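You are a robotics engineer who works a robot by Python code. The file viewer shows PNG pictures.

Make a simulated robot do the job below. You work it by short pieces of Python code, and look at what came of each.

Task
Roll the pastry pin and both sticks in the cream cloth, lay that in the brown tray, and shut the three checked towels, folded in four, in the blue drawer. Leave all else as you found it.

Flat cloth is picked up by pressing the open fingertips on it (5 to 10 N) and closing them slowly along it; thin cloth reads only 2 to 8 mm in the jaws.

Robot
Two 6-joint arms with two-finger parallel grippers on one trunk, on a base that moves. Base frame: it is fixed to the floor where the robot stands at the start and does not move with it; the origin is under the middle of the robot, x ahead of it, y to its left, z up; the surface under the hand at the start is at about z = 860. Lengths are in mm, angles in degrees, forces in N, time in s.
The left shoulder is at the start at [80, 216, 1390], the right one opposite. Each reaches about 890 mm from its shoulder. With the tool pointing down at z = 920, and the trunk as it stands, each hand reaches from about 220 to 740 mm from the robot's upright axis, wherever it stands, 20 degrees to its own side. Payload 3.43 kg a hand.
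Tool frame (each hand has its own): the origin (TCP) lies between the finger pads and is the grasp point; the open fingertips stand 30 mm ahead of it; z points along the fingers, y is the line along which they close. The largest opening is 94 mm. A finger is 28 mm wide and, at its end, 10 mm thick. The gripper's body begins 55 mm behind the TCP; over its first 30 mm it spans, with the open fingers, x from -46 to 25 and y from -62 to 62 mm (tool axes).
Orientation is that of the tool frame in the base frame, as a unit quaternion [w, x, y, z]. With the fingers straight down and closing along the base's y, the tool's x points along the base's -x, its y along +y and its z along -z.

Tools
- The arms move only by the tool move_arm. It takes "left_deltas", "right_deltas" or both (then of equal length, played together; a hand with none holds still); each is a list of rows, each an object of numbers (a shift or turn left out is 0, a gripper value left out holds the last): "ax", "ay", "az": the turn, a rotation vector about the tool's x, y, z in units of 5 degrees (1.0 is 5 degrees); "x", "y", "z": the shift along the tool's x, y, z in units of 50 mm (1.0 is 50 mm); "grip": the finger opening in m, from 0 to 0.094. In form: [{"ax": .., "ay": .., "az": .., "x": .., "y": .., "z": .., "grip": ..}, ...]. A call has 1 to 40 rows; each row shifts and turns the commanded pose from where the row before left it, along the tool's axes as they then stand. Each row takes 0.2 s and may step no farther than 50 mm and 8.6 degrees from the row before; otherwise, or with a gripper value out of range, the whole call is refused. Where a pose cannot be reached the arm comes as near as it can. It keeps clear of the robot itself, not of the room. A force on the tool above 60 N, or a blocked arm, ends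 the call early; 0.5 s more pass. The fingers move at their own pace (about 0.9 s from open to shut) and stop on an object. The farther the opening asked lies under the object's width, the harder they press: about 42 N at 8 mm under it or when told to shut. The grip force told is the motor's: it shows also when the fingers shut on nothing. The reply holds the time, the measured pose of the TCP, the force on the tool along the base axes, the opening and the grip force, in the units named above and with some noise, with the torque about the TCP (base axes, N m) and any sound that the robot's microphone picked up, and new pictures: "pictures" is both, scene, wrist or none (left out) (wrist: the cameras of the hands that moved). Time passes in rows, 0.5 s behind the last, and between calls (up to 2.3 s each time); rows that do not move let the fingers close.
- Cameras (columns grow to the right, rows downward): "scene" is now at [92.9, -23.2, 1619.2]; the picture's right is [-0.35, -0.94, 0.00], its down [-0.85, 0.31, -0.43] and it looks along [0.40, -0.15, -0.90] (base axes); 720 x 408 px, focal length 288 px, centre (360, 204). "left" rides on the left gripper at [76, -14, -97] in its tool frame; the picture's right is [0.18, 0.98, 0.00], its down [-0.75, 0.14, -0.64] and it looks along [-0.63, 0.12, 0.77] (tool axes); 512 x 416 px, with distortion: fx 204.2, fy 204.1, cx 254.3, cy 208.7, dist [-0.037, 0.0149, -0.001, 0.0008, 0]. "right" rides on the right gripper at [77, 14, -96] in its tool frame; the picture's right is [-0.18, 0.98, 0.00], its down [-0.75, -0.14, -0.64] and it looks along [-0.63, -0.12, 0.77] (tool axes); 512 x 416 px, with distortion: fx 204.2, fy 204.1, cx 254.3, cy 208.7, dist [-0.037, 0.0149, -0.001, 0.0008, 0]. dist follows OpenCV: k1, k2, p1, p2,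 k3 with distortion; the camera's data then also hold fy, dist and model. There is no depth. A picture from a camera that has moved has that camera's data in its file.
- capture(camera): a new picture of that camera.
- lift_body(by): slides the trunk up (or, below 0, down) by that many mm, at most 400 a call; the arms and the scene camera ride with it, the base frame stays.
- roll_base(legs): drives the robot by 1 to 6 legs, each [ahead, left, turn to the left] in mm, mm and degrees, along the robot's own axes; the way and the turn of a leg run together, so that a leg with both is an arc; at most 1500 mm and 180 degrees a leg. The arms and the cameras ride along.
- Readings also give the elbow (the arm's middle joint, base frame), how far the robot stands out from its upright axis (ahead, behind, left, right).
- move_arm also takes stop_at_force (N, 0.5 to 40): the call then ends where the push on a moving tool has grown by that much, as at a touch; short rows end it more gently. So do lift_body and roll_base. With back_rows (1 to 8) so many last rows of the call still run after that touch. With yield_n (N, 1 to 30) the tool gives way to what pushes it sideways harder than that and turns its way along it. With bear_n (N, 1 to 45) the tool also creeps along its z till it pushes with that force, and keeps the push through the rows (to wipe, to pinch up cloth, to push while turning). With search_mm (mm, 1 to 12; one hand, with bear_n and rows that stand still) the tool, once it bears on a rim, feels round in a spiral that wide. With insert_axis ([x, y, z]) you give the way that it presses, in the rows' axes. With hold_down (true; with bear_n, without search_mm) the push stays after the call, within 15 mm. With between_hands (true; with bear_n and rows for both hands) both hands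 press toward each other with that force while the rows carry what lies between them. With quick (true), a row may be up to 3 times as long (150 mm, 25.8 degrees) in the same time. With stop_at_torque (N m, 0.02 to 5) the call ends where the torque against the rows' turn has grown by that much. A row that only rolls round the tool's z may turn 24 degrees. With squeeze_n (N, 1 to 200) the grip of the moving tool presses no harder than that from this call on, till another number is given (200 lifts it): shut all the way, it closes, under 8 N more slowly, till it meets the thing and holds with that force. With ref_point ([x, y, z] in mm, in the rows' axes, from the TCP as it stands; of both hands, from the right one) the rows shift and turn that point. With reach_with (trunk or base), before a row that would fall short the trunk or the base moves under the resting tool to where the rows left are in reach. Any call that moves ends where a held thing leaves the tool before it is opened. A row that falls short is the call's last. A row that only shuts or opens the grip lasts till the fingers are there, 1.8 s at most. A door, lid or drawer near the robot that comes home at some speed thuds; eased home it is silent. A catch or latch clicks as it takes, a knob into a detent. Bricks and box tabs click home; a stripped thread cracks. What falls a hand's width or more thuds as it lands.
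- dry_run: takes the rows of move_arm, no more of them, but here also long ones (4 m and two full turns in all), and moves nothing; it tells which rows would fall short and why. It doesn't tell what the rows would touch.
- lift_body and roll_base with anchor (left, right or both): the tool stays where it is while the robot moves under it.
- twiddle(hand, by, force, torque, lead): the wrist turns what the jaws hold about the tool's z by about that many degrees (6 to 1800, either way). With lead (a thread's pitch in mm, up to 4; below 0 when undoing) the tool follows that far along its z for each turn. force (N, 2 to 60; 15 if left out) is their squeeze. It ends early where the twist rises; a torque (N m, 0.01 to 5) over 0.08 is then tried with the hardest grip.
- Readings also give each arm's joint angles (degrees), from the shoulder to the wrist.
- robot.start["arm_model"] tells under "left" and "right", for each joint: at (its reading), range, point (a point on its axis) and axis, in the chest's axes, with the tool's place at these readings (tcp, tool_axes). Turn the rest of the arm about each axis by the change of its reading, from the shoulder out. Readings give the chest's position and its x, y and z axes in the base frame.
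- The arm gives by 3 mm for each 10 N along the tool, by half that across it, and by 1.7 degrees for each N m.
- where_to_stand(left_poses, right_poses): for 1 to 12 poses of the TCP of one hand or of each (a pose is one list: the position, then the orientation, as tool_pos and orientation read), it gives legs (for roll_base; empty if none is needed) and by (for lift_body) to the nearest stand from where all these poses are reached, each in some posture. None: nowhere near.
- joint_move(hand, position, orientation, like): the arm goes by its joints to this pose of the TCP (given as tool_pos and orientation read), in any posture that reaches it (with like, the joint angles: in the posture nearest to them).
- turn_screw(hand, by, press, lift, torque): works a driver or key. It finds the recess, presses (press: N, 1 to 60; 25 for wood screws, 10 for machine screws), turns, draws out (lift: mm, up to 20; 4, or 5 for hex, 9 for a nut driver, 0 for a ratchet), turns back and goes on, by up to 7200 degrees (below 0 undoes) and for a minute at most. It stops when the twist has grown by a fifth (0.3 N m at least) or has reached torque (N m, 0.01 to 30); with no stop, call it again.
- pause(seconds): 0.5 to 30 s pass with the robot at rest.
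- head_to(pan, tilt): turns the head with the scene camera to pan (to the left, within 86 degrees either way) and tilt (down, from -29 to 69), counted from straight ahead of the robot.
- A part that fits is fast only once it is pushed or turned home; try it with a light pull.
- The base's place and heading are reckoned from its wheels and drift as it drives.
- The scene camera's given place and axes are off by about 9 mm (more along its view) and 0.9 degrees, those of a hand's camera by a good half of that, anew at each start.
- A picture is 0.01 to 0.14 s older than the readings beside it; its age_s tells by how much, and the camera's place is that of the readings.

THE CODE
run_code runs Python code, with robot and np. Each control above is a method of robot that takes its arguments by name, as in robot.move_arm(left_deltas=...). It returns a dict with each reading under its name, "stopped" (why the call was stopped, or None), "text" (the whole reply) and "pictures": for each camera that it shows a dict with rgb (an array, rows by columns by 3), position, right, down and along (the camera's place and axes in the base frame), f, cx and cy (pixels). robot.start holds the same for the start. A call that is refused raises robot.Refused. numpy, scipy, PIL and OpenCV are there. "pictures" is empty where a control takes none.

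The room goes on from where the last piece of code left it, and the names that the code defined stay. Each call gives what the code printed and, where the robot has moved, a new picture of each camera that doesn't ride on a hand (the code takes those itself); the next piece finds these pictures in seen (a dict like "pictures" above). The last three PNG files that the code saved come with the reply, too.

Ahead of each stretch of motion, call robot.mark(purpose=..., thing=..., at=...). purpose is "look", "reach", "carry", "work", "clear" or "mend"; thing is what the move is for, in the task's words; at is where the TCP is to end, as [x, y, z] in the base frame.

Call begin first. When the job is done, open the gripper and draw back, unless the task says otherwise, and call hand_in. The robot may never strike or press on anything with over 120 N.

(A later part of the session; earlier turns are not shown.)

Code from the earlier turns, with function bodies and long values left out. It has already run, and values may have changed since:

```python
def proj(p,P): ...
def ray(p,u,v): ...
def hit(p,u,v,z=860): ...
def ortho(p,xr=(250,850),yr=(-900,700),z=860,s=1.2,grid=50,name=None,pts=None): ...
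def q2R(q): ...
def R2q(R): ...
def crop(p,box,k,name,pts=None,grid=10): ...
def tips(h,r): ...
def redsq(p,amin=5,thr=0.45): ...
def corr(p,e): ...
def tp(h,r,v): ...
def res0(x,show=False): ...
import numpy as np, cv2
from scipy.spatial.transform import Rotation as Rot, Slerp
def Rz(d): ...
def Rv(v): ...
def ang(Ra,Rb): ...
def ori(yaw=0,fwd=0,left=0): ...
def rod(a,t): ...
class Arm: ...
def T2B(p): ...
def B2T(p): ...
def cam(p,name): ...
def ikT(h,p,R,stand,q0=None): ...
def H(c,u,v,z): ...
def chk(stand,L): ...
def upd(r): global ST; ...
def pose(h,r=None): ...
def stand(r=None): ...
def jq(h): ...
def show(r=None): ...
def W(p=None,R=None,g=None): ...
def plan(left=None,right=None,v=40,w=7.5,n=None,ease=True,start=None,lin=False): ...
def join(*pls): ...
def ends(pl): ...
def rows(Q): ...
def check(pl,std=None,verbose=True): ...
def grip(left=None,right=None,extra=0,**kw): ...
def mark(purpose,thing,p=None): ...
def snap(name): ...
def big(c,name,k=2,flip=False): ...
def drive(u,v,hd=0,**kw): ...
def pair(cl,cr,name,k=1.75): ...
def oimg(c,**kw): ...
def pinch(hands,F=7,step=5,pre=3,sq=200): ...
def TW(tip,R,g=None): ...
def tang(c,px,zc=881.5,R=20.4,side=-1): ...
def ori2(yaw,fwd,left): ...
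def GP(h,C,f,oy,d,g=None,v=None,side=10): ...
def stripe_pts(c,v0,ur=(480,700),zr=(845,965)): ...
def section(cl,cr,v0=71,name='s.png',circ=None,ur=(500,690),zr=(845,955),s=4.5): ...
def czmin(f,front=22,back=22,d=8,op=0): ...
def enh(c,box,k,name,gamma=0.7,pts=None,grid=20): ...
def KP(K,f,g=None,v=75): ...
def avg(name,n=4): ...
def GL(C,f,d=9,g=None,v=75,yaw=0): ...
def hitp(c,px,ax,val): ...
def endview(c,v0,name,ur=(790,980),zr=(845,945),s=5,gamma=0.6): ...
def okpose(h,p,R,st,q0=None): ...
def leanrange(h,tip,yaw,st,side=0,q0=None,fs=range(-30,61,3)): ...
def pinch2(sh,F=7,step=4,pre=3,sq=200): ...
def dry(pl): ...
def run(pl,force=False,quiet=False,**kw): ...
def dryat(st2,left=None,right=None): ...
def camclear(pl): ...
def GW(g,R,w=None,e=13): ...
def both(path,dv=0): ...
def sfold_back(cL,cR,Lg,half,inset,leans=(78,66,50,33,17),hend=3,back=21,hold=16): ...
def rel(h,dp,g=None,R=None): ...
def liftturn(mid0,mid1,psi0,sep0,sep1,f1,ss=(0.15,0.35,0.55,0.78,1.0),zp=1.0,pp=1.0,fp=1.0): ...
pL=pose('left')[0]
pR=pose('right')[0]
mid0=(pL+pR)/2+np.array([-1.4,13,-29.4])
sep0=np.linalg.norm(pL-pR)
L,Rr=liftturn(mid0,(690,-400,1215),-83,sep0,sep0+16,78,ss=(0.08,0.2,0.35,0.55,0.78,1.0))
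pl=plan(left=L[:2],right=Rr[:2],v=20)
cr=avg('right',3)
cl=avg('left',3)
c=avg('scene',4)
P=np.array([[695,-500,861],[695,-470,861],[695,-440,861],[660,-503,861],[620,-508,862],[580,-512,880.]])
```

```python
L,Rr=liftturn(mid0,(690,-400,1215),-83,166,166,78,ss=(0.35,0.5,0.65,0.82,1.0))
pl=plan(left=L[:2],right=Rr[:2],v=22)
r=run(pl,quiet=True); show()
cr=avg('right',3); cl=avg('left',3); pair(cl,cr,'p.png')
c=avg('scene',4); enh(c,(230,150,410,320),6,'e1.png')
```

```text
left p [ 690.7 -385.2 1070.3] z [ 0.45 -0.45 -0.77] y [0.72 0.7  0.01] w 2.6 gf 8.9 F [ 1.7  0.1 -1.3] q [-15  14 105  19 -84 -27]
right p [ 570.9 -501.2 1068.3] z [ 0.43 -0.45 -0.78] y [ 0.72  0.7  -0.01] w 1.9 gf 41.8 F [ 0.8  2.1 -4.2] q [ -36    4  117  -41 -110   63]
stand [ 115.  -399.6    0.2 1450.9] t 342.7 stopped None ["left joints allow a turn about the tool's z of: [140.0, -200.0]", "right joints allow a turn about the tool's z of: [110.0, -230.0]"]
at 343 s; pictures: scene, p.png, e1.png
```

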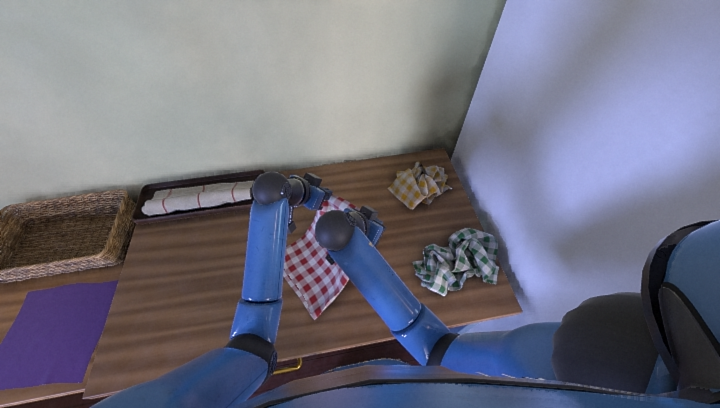

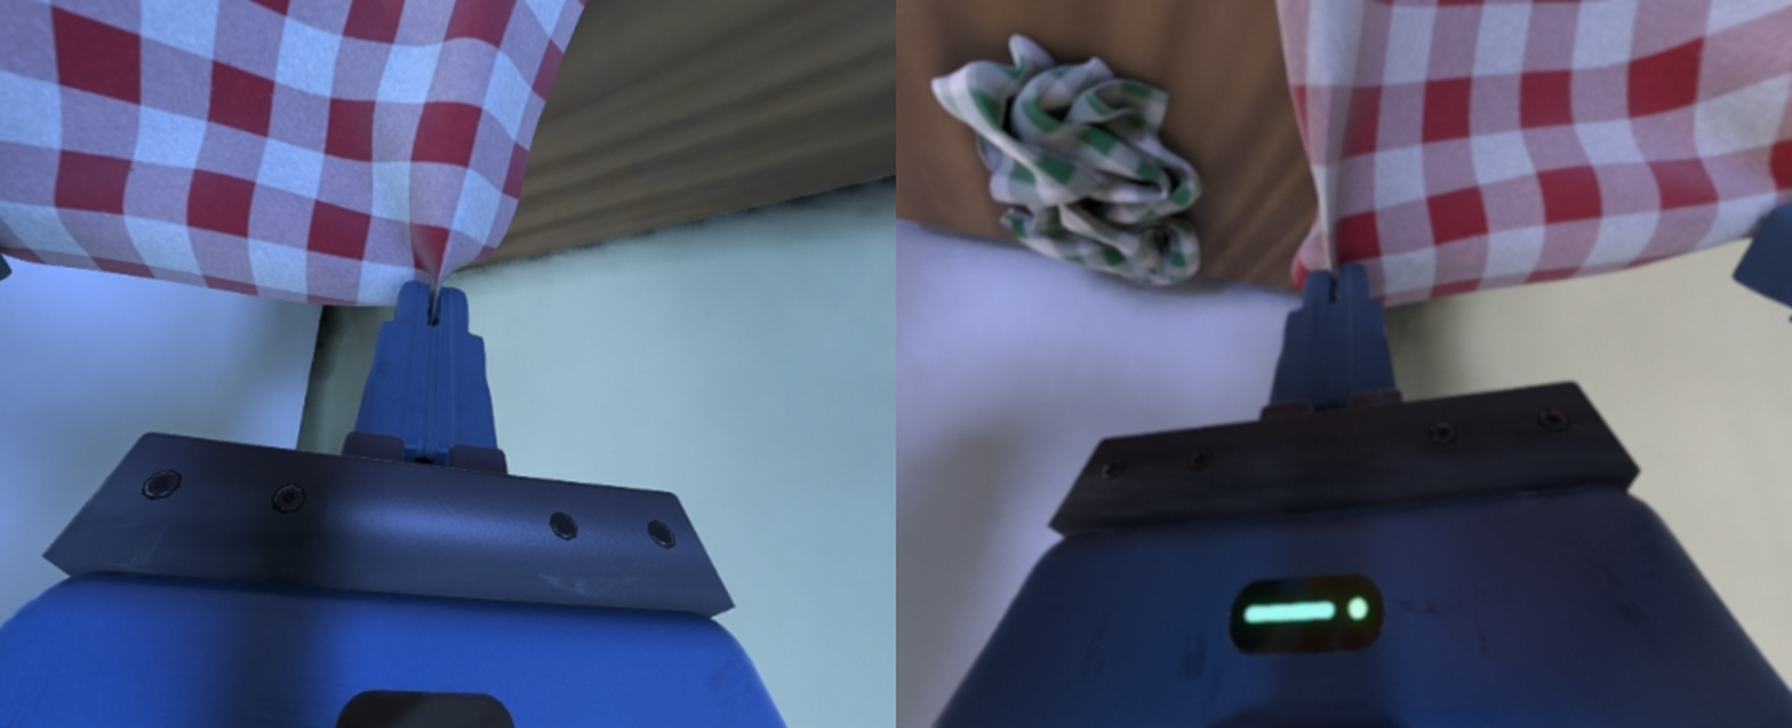

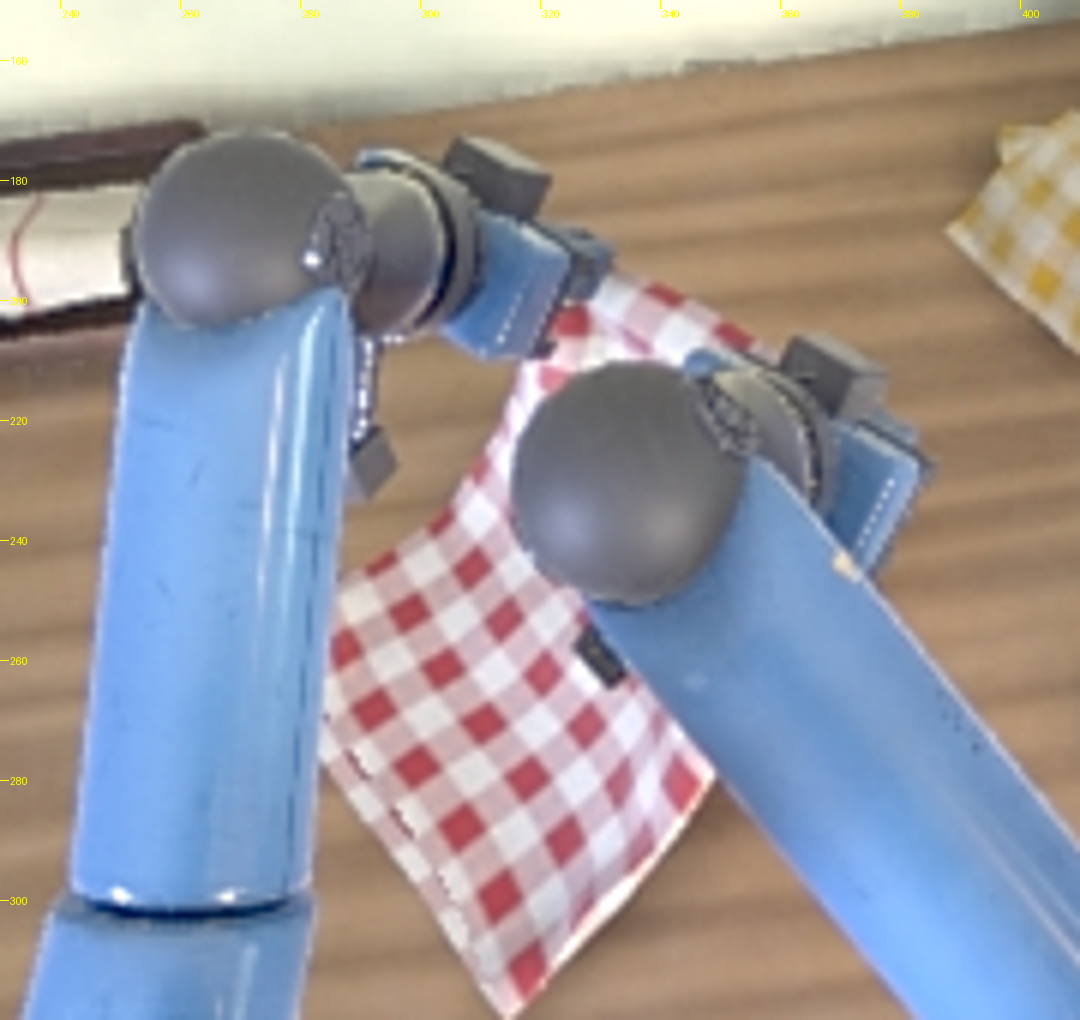

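```python
pl=plan(left=L[2:],right=Rr[2:],v=24)
r=run(pl,quiet=True); show()
c=avg('scene',4); big(c,'s.png')
cr=avg('right',3); cl=avg('left',3); pair(cl,cr,'p.png')
```

```text
left p [ 663.7 -318.  1234. ] z [ 0.98 -0.01 -0.21] y [ 0.  1. -0.] w 2.6 gf 9.2 F [ 1.2  1.3 -1.5] q [-26   1 132 -30 -60  22]
right p [ 663.2 -483.1 1234.8] z [ 0.98  0.   -0.21] y [-0.  1.  0.] w 1.9 gf 41.9 F [-2.3 -0.3 -6.2] q [-26   0 132 -30 -60  22]
stand [ 114.7 -399.4    0.1 1450.9] t 345.9 stopped None ["left joints allow a turn about the tool's z of: [190.0, -150.0]", "right joints allow a turn about the tool's z of: [150.0, -190.0]"]
at 347 s; pictures: scene, s.png, p.png
```

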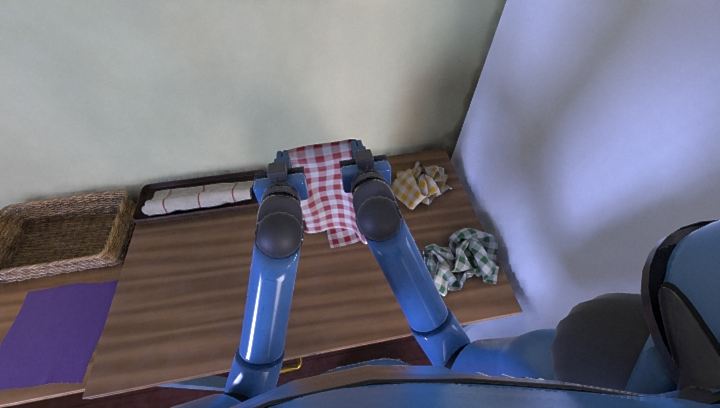

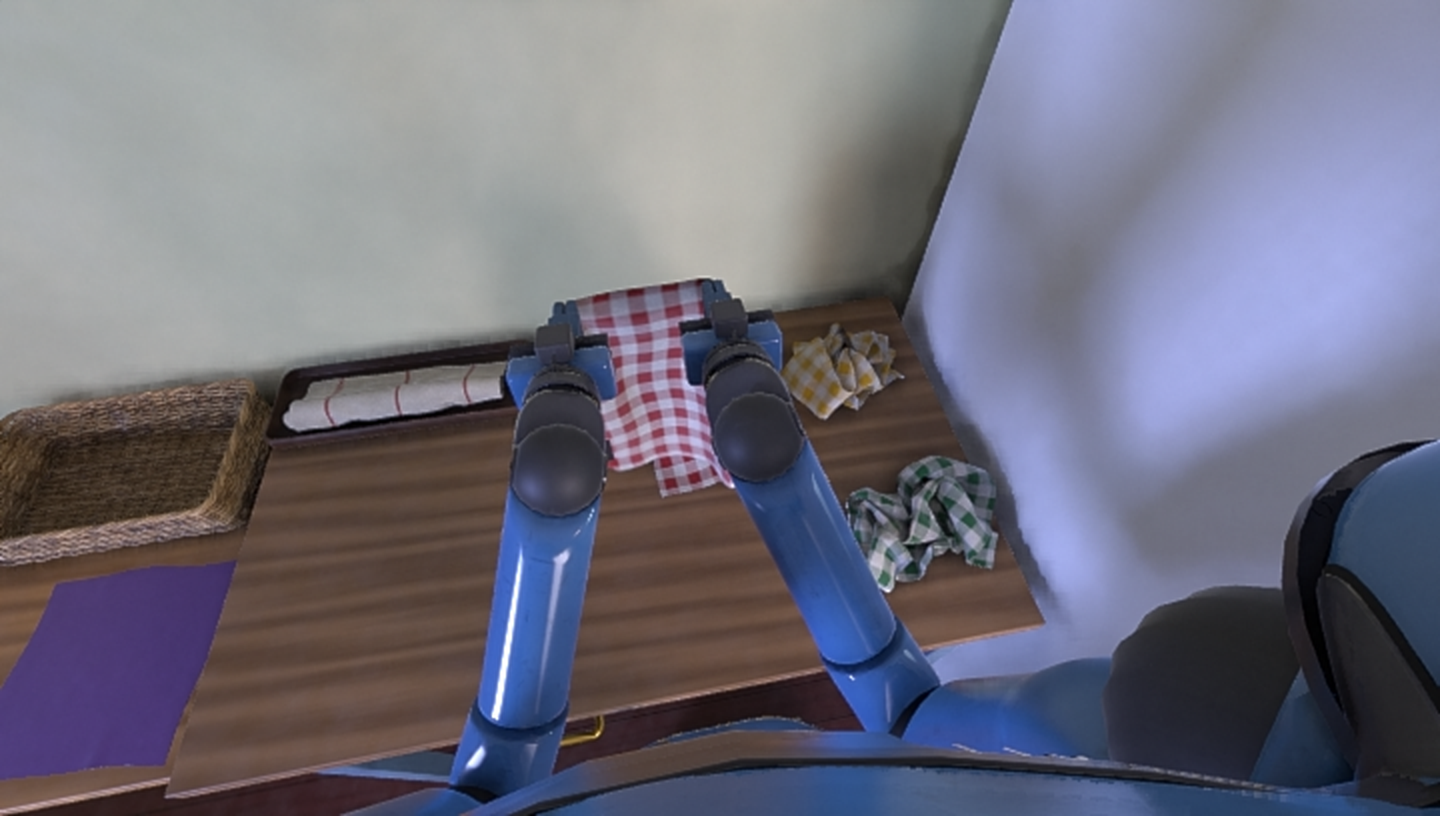

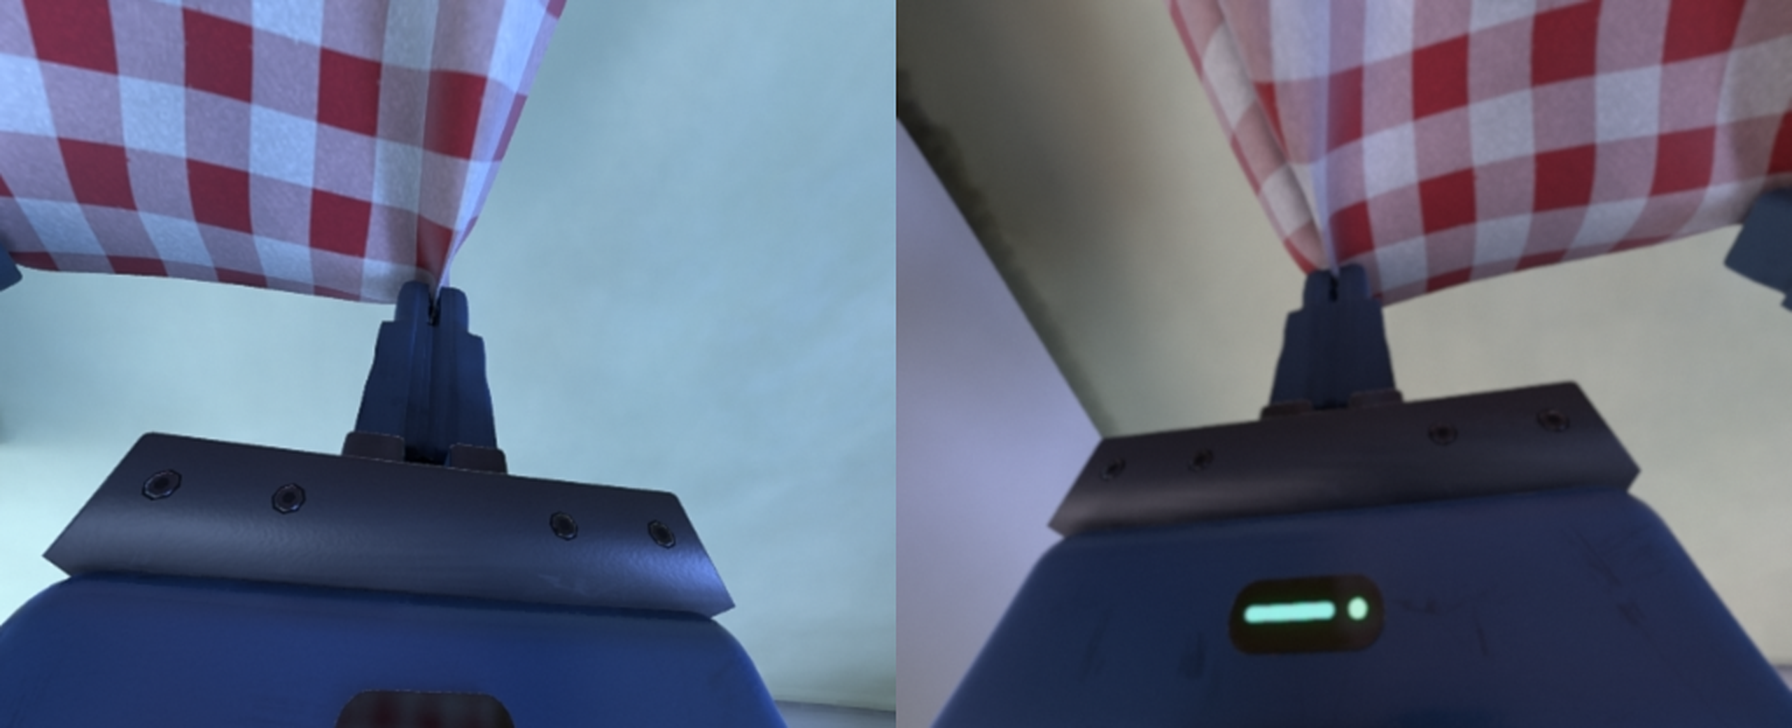

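```python
c=avg('scene',10); enh(c,(270,130,400,260),8,'e1.png')
print(hit(c,331,248),hit(c,360,241),hit(c,327,231))
print(hitp(c,(305,235),0,690),hitp(c,(331,248),0,690),hitp(c,(366,241),0,690))
```

```text
[ 631.61548154 -379.98146118  860.        ] [ 638.48230897 -474.96730869  860.        ] [ 695.19162317 -374.79040477  860.        ]
[ 690. -303.  867.] [ 690. -376.  742.] [ 690. -505.  749.]
at 349 s; pictures: e1.png
```

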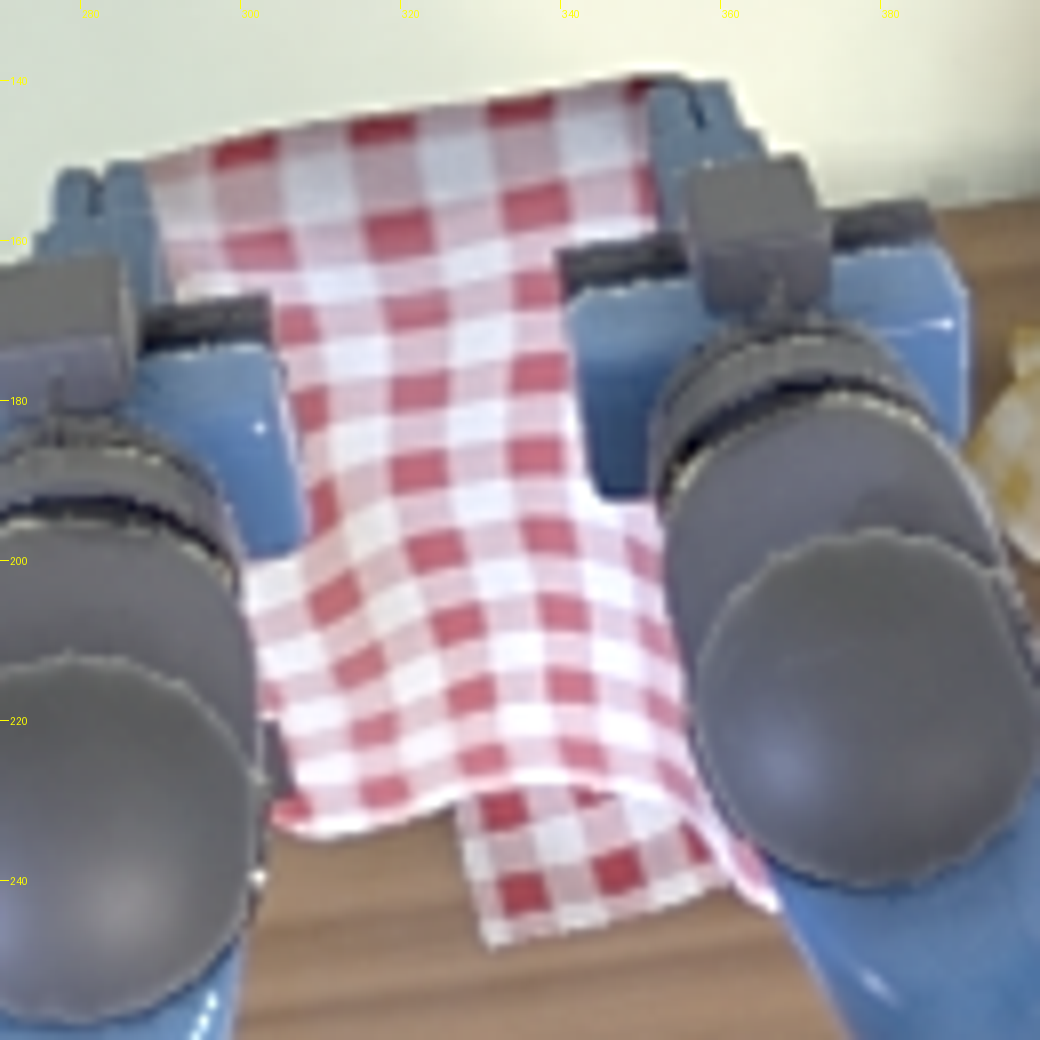

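```python
def pairw(m,psi,f,sep,g=0):
    RZ=Rot.from_euler('z',psi,degrees=True).as_matrix(); e=RZ@[0,1,0]; R=RZ@ori(0,f); m=np.array(m,float)
    return GW(m+e*sep/2,R,g),GW(m-e*sep/2,R,g)
def pairpath(lst,sep):
    ws=[pairw(m,psi,f,sep) for m,psi,f in lst]; return [w[0] for w in ws],[w[1] for w in ws]
st=stand()
for m,psi,f in [((620,-230,1215),-45,70),((620,-260,1215),-45,65),((600,-260,1215),-35,70),((640,-230,1215),-60,60),((600,-230,1215),-25,75),((560,-260,1215),-25,75),((650,-280,1215),-60,60)]:
    L,Rr=pairpath([(m,psi,f)],166); print(m,psi,f,dryat(st,left=L,right=Rr)[:260])
```

```text
(620, -230, 1215) -45 70 right hand would fall short: row 1 (row 1: the arm would meet the robot's body; short by 100.0 mm and 19.0 degrees; no clear posture reaches the last pose from here; it does with the base 0.0 mm ahead and 200.0 to the left and the trunk moved by -150.0; with r
(620, -260, 1215) -45 65 right hand would fall short: row 1 (row 1: the arm would meet the robot's body; short by 73.0 mm and 16.0 degrees; no clear posture reaches the last pose from here; it does with the base 0.0 mm ahead and 200.0 to the left; with reach_with the robot looks for a
(600, -260, 1215) -35 70 right hand would fall short: row 1 (row 1: the arm would meet the robot's body; short by 77.0 mm and 13.0 degrees; no clear posture reaches the last pose from here; it does with the base 0.0 mm ahead and 200.0 to the left; with reach_with the robot looks for a
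(640, -230, 1215) -60 60 right hand would fall short: row 1 (row 1: the arm would meet the robot's body; short by 93.0 mm and 23.0 degrees; no clear posture reaches the last pose from here; it does with the base -212.0 mm ahead and 212.0 to the left and the trunk moved by -150.0; with
(600, -230, 1215) -25 75 right hand would fall short: row 1 (row 1: the arm would meet the robot's body; short by 81.0 mm and 9.0 degrees; no clear posture reaches the last pose from here; it does with the base 0.0 mm ahead and 200.0 to the left; with reach_with the robot looks for a 
(560, -260, 1215) -25 75 right hand would fall short: row 1 (row 1: the arm would meet the robot's body; short by 92.0 mm and 10.0 degrees; no clear posture reaches the last pose from here; it does with the base 0.0 mm ahead and 200.0 to the left; with reach_with the robot looks for a
(650, -280, 1215) -60 60 right hand would fall short: row 1 (row 1: joint 5 at its end (1 is at the shoulder); short by 45.0 mm and 14.0 degrees; no clear posture reaches the last pose from here; it does with the base 0.0 mm ahead and 300.0 to the left; with reach_with the robot looks
at 349 s; pictures: scene
```

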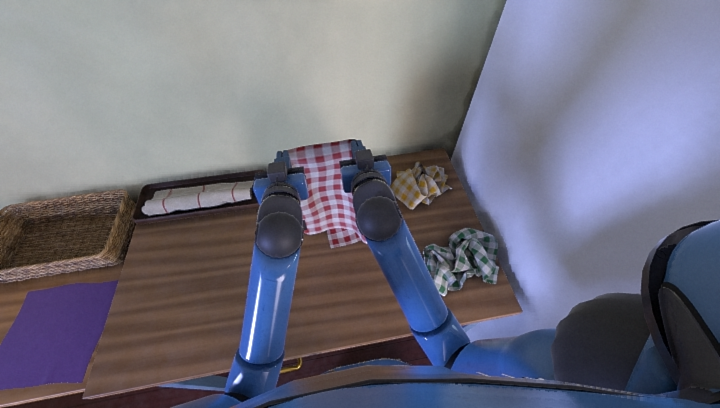

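```python
st2=(115,-130,0,1451)
for lst in [
  [((660,-150,1215),-25,68),((635,-190,1205),-50,55),((615,-235,1150),-68,48),((595,-270,1030),-78,42),((585,-300,920),-83,32),((585,-305,880),-83,22)],
  [((670,-140,1215),-25,68),((650,-170,1205),-50,55),((625,-215,1150),-66,50),((600,-265,1030),-76,42),((585,-300,920),-80,32),((585,-310,880),-80,24)],
  [((680,-140,1215),-22,70),((670,-170,1205),-45,58),((650,-220,1150),-60,52),((620,-270,1030),-70,44),((590,-310,920),-75,34),((585,-320,880),-75,28)],
  ]:
    L,Rr=pairpath(lst,166); print(dryat(st2,left=L,right=Rr)[:300])
```

```text
left hand would fall short: row 6 (row 6: the arm would meet the other arm; short by 41.0 mm and 10.0 degrees; another posture of the arm reaches the last pose; with reach_with the robot looks for a place from which the rows are in reach)
right hand would fall short: row 2, 3, 4, 5, 6 (row 2: joint 
left hand would fall short: row 6 (row 6: the arm would meet the other arm; short by 24.0 mm and 5.0 degrees; another posture of the arm reaches the last pose; with reach_with the robot looks for a place from which the rows are in reach)
right hand would fall short: row 2, 3, 4, 5, 6 (row 2: joint 5
right hand would fall short: row 3, 4, 5 (row 3: joint 5 at its end (1 is at the shoulder); short by 44.0 mm and 11.0 degrees; another posture of the arm reaches the last pose; with reach_with the robot looks for a place from which the rows are in reach)
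at 349 s; pictures: scene
```

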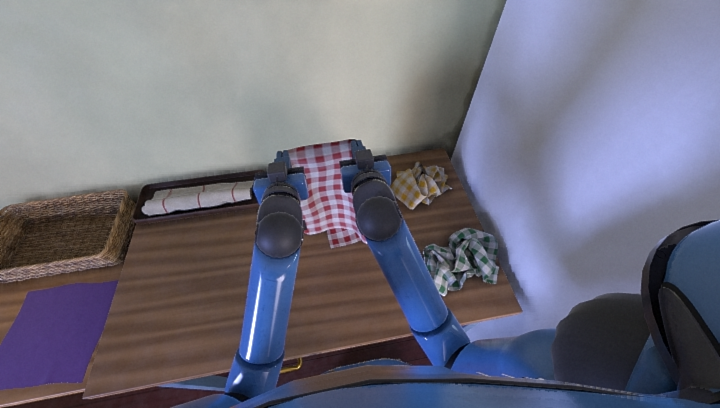

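```python
def w2(st,x,y,z):
    a=np.radians(st[2]); return (st[0]+x*np.cos(a)-y*np.sin(a), st[1]+x*np.sin(a)+y*np.cos(a), z)
st1=(-30,60,-30,1451)
def laylist(st):
    return [(w2(st,600,-10,1190),st[2]-12,72),(w2(st,635,-30,1130),st[2]-24,62),(w2(st,660,-48,1030),st[2]-30,50),(w2(st,675,-58,940),st[2]-30,40),(w2(st,685,-65,885),st[2]-30,32)]
L,Rr=pairpath(laylist(st1),166); print(dryat(st1,left=L,right=Rr)[:400])
Rp=Rot.from_euler('z',30,degrees=True).as_matrix()@ori(0,17)
print(dryat((0,-330,0,1451),left=[TW((575,-200,862),Rp)],right=[TW((720,-450,862),Rp)]))
print(ST.get('text','')[:1500] if isinstance(ST,dict) else type(ST))
```

```text
every row is in reach
right hand would fall short: row 1 (row 1: the arm is stretched; short by 5.0 mm and 1.0 degrees; the last pose is in reach with the trunk moved by -150.0 mm; with reach_with the robot looks for a place from which the rows are in reach)
clock: 345.9
left_tool_pos: [703.8, -215.1, 1234.0]
left_orientation: [0.627, -0.057, 0.776, 0.045]
left_ft_force: [1.0, 1.5, -1.5]
left_moment: [-0.18, -0.14, -0.31]
left_width: 2.6
left_gripper_force: 9.2
left_joint angles: [-26.5, 0.8, 0.0, 131.9, -29.9, -59.8, 22.1]
left_elbow: [259.0, -165.0, 1089.0]
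right_tool_pos: [728.1, -378.4, 1234.8]
right_orientation: [0.627, -0.058, 0.776, 0.05]
right_ft_force: [-2.2, -0.6, -6.2]
right_moment: [0.08, -0.66, 0.21]
right_width: 1.9
right_gripper_force: 41.9
right_joint angles: [-25.9, 0.5, 0.0, 132.4, -29.5, -59.9, 21.9]
right_elbow: [318.0, -556.0, 1089.0]
left joints allow a turn about the tool's z of: [190.0, -150.0]
right joints allow a turn about the tool's z of: [150.0, -190.0]
trunk travel left (down, up): [-782.0, 58.0]
robot x, y, heading: [171.7, -380.9, 8.8]
stands out: [580.0, 370.0, 320.0, 340.0]
chest position: [173.2, -377.7, 1450.9]
chest axes: [[0.9883, 0.1522, -0.0003], [-0.1522, 0.9883, 0.0], [0.0003, 0.0, 1.0]]
head pan, tilt: [-11.9, 55.1]
at 349 s; pictures: scene
```

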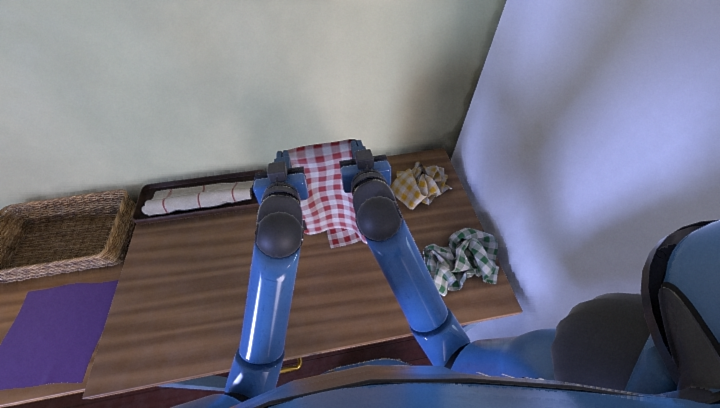

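```python
import dis
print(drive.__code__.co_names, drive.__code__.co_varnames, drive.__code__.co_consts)
print([ (i.opname,i.argrepr) for i in dis.get_instructions(drive) if i.opname not in ('PUSH_NULL','RESUME','CACHE')][:140])
```

```text
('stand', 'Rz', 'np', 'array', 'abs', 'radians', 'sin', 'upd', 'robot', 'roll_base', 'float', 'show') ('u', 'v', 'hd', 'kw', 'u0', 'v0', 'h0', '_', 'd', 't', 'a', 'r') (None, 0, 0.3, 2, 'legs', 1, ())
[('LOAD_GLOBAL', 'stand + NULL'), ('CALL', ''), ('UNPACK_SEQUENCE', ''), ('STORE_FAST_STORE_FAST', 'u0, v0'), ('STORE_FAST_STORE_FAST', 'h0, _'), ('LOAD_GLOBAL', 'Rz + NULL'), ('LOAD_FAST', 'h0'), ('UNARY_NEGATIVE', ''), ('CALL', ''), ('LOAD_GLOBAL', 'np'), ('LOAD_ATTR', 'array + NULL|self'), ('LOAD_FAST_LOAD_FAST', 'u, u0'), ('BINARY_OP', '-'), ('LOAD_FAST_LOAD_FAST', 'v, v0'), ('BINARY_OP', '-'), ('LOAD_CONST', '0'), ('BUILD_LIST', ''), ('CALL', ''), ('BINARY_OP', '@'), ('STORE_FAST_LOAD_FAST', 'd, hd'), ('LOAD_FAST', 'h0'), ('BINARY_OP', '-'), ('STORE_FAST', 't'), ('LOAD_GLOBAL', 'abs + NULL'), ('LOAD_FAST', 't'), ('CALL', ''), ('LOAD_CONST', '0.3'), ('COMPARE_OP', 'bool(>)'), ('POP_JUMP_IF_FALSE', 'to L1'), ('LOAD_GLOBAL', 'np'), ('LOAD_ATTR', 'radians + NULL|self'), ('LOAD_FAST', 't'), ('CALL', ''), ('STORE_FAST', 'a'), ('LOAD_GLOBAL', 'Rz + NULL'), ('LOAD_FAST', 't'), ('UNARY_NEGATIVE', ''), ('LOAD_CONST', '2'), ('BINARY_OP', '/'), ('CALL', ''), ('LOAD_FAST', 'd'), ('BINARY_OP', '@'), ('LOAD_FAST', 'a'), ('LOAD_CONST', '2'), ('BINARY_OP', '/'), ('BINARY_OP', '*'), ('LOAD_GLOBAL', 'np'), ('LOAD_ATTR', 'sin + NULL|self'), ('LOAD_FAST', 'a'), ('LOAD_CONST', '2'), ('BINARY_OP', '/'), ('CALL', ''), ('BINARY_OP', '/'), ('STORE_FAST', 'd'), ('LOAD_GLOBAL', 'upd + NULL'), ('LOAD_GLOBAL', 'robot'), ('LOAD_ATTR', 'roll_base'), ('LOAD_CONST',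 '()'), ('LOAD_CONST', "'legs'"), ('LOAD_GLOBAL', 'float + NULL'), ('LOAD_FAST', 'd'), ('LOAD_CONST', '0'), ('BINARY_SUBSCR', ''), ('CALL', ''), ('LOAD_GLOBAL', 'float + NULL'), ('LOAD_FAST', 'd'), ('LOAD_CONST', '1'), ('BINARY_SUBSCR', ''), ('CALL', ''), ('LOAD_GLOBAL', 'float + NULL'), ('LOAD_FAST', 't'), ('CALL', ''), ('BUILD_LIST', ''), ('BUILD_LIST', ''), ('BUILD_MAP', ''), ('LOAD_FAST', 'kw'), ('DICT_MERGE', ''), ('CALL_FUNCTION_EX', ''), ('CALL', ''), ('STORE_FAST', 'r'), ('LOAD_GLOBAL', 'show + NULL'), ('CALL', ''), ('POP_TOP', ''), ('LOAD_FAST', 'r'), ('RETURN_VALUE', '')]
at 349 s; pictures: none, as the robot has not moved
```

```python
mark('mend','red checked towel',(630,-520,892))
drive(-30,60,-30)
c=avg('scene',4); big(c,'s.png')
```

```text
left p [ 497.5 -147.  1233.8] z [ 0.84 -0.49 -0.21] y [ 0.51  0.86 -0.  ] w 2.4 gf 9.5 F [ 1.8  0.1 -0.5] q [-27   1 132 -30 -60  22]
right p [ 413.8 -289.7 1233.9] z [ 0.85 -0.48 -0.21] y [0.5  0.87 0.01] w 1.9 gf 41.5 F [-1.6 -1.1 -6.6] q [-26   0 132 -29 -60  22]
stand [ -18.    58.4  -30.  1450.9] t 353.0 stopped None []
at 353 s; pictures: scene, s.png
```

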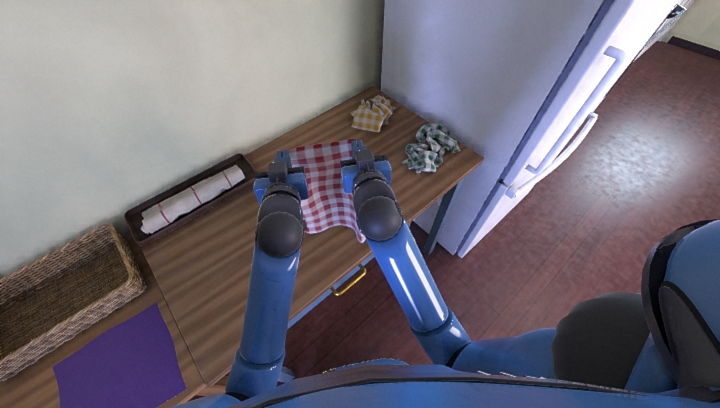

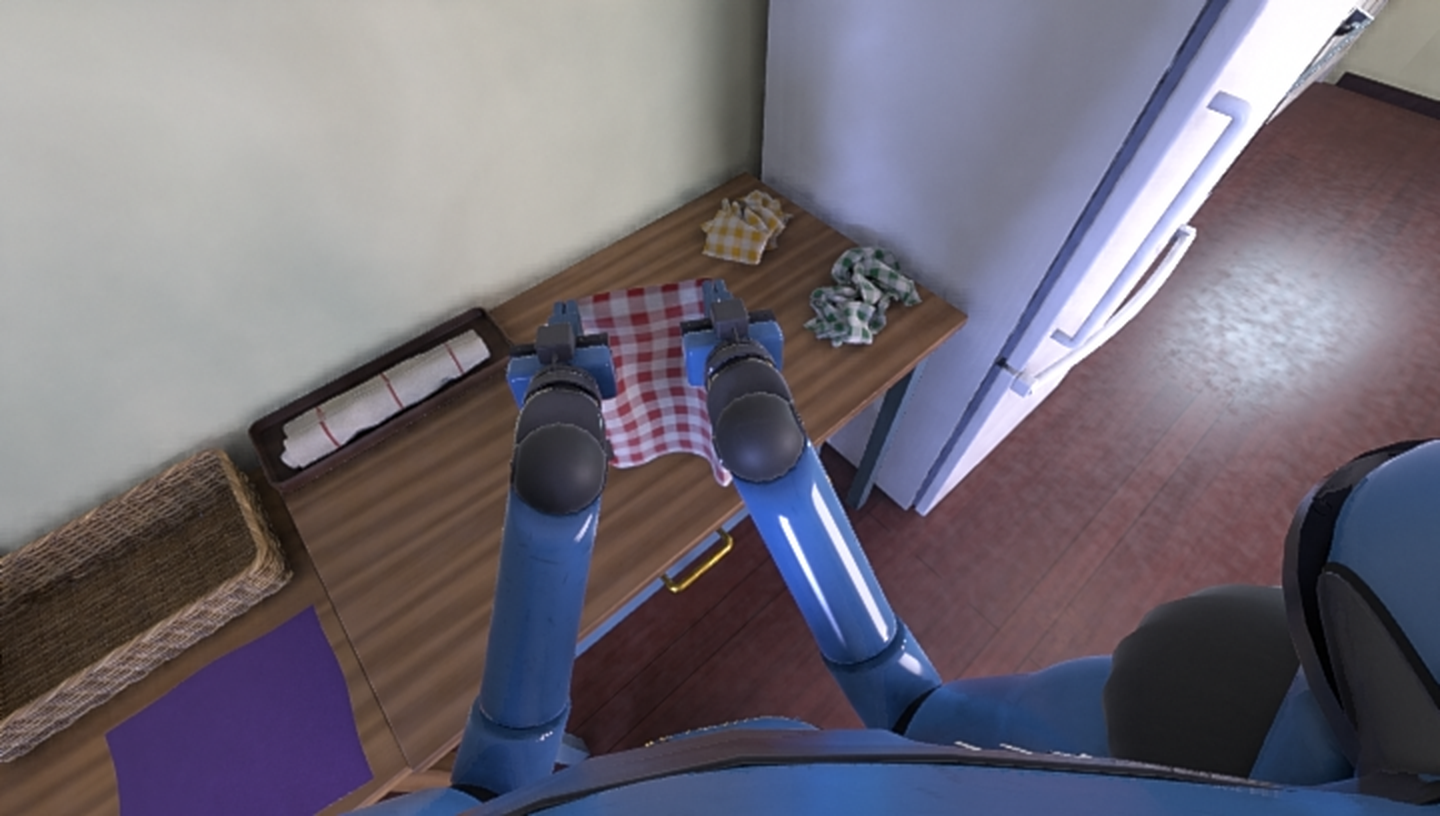

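```python
st=stand()
lst=[(w2(st,582,-3,1182),st[2]-14,74),(w2(st,628,-28,1130),st[2]-26,62),(w2(st,660,-48,1030),st[2]-30,50),(w2(st,675,-58,940),st[2]-30,40),(w2(st,685,-65,890),st[2]-30,32)]
L,Rr=pairpath(lst,166)
pl=plan(left=L,right=Rr,v=24); print(camclear(pl))
r=run(pl,quiet=True); show()
c=avg('scene',4); enh(c,(250,130,450,300),5,'e1.png')
```

```text
104.31719456517419
left p [ 612.3 -294.2  922.7] z [ 0.27 -0.47 -0.84] y [ 0.87  0.5  -0.  ] w 2.6 gf 9.0 F [1.7 0.5 0.2] q [-16  42  35  11 -46 -20]
right p [ 467.9 -376.6  923.4] z [ 0.27 -0.46 -0.85] y [0.87 0.5  0.  ] w 1.9 gf 42.0 F [ 2.3 -0.  -3.3] q [-16  21  70 -24 -70  50]
stand [ -18.    60.4  -30.  1450.9] t 358.6 stopped None ["left joints allow a turn about the tool's z of: [150.0, -190.0]", "right joints allow a turn about the tool's z of: [120.0, -220.0]"]
at 359 s; pictures: scene, e1.png
```

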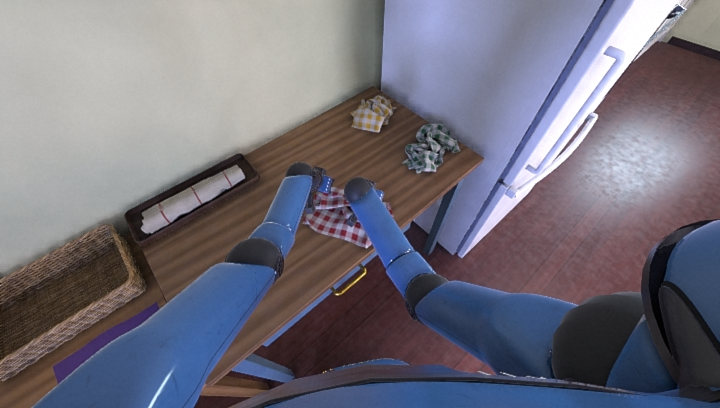

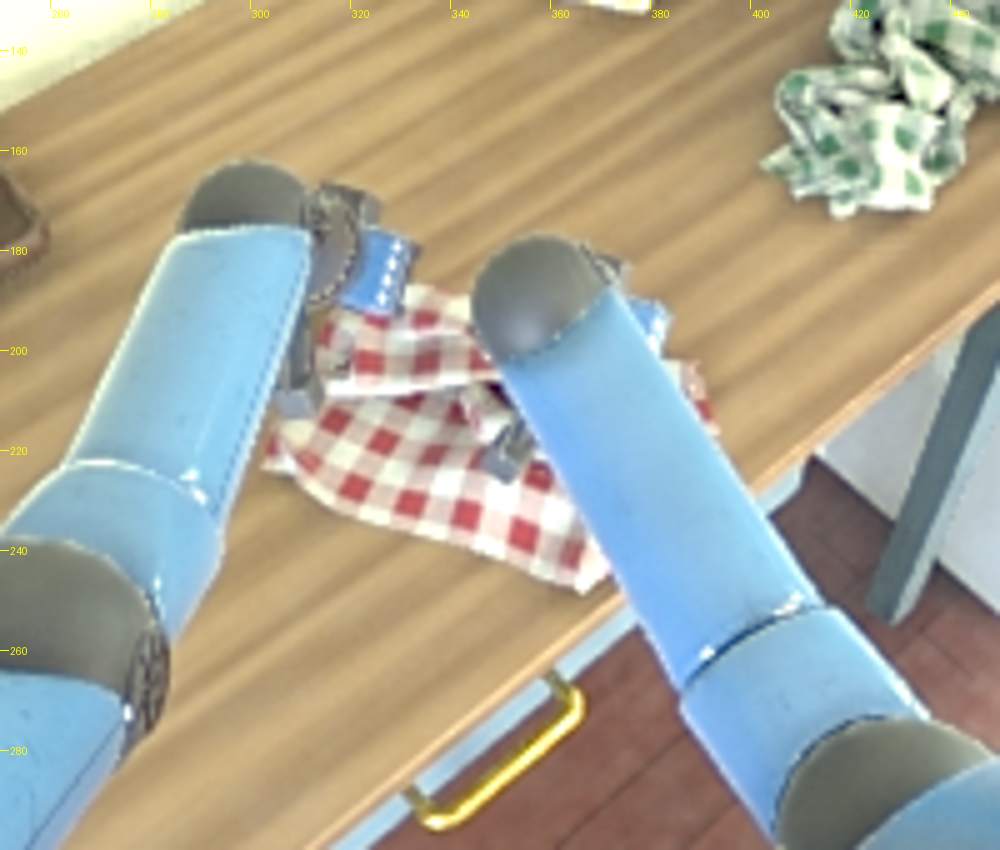

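```python
print(hit(c,402,163),hit(c,417,173),hit(c,303,223),hit(c,367,248))
st=stand(); d=np.array([0.5,-0.866])*212
drive(st[0]+d[0],st[1]+d[1],-30)
c=avg('scene',4); _=ortho(c,(300,850),(-750,-50),z=863,s=1.8,name='o.png')
cr=avg('right',3); cl=avg('left',3); pair(cl,cr,'p.png')
```

```text
[ 544.56807734 -609.66411313  860.        ] [ 471.72607468 -615.89211842  860.        ] [ 573.83901811 -167.65501813  860.        ] [ 363.45668669 -268.82535872  860.        ]
left p [ 715.5 -479.8  923.9] z [ 0.26 -0.47 -0.85] y [ 0.87  0.5  -0.  ] w 2.6 gf 9.2 F [ 1.7 -0.4 -1.4] q [-15  42  35  11 -46 -20]
right p [ 571.1 -562.6  924. ] z [ 0.27 -0.46 -0.85] y [0.87 0.5  0.  ] w 1.9 gf 42.4 F [-0.3 -0.8 -2.5] q [-16  21  70 -24 -70  50]
stand [  85.6 -124.1  -30.1 1450.9] t 361.3 stopped None []
at 361 s; pictures: scene, o.png, p.png
```

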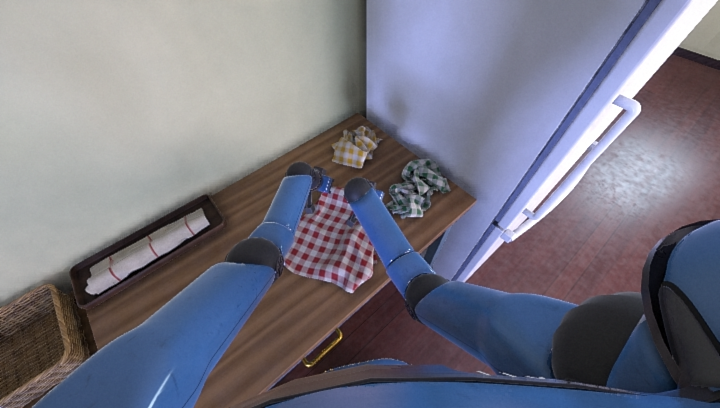

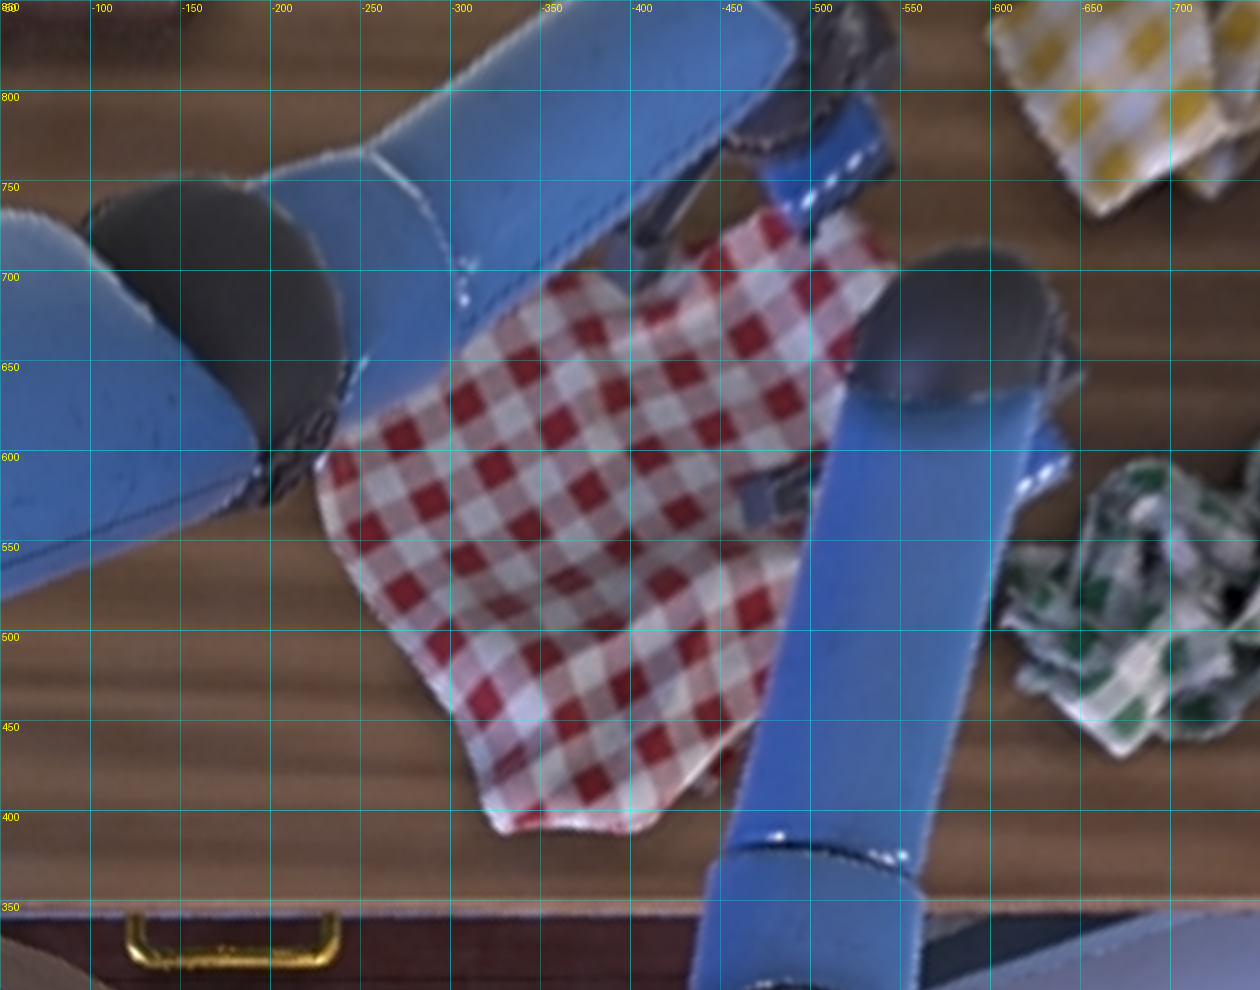

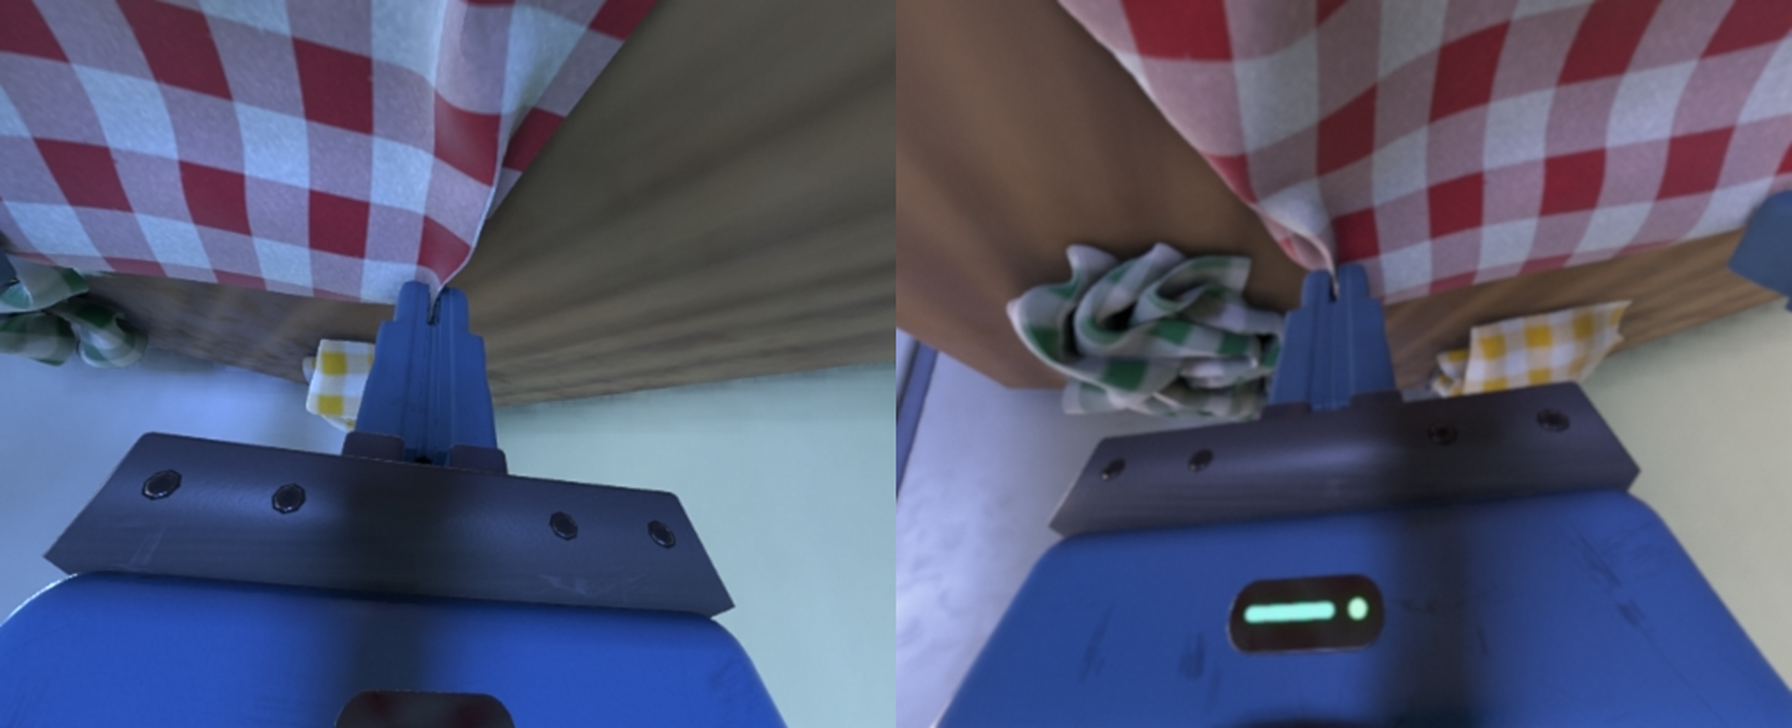

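```python
def gp(h):
    p,R=pose(h)[:2]; return p+30*R[:,2]+13*R[:,0]
m=(gp('left')+gp('right'))/2; print(m)
e=np.array([0.866,0.5,0]); d=np.array([0.5,-0.866,0])
L,Rr=pairpath([(m-e*6+[0,0,-10],-60,28),(m-e*20+d*3+[0,0,-20],-60,22),(m-e*30+d*3+[0,0,865.5-m[2]],-60,18)],166)
pl=plan(left=L,right=Rr,v=12); r=run(pl,quiet=True); show()
cl=avg('left',3); cr=avg('right',3); pair(cl,cr,'p.png')
```

```text
[ 645.75627197 -525.59353232  891.63850797]
Traceback (most recent call last):
  File "code148", line 6, in <module>
    pl=plan(left=L,right=Rr,v=12); r=run(pl,quiet=True); show()
                                     ~~~^^^^^^^^^^^^^^^
  File "code95", line 6, in run
    raise RuntimeError('dry: '+d['text'][:700])
RuntimeError: dry: left hand would fall short: row 3, 4, 5, 6 (row 3: the arm is stretched; short by 8.0 mm and 2.0 degrees; the last pose is in reach with the trunk moved by -100.0 mm; with reach_with the robot looks for a place from which the rows are in reach)
at 361 s; pictures: scene
```

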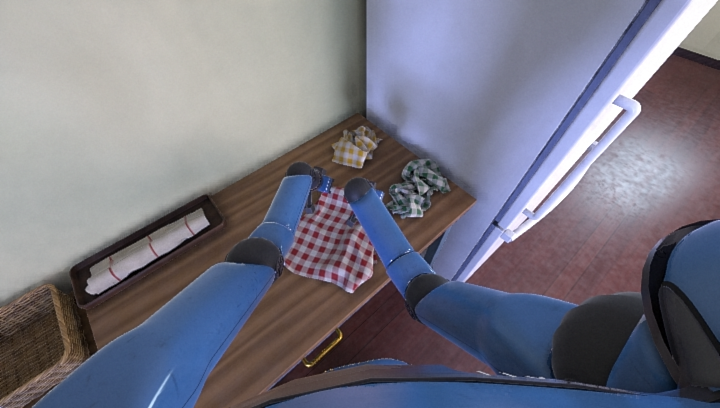

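```python
L,Rr=pairpath([(m-e*6-d*3+[0,0,-10],-60,32),(m-e*20-d*6+[0,0,-20],-60,32),(m-e*30-d*8+[0,0,865.5-m[2]],-60,31)],166)
pl=plan(left=L,right=Rr,v=12); r=run(pl,quiet=True); show()
cl=avg('left',3); cr=avg('right',3); pair(cl,cr,'p.png')
```

```text
left p [ 686.  -488.3  896.6] z [ 0.26 -0.45 -0.86] y [ 0.87  0.5  -0.  ] w 2.6 gf 8.7 F [ 1.6  0.7 -0.5] q [-18  40  33   9 -43 -16]
right p [ 542.7 -572.4  897.6] z [ 0.25 -0.45 -0.86] y [ 0.87  0.5  -0.  ] w 1.9 gf 42.1 F [ 2.6 -1.  -0.5] q [-14  18  71 -23 -67  49]
stand [  86.6 -126.3  -30.1 1450.9] t 363.5 stopped None ["left joints allow a turn about the tool's z of: [150.0, -180.0]", "right joints allow a turn about the tool's z of: [120.0, -220.0]"]
at 363 s; pictures: scene, p.png
```

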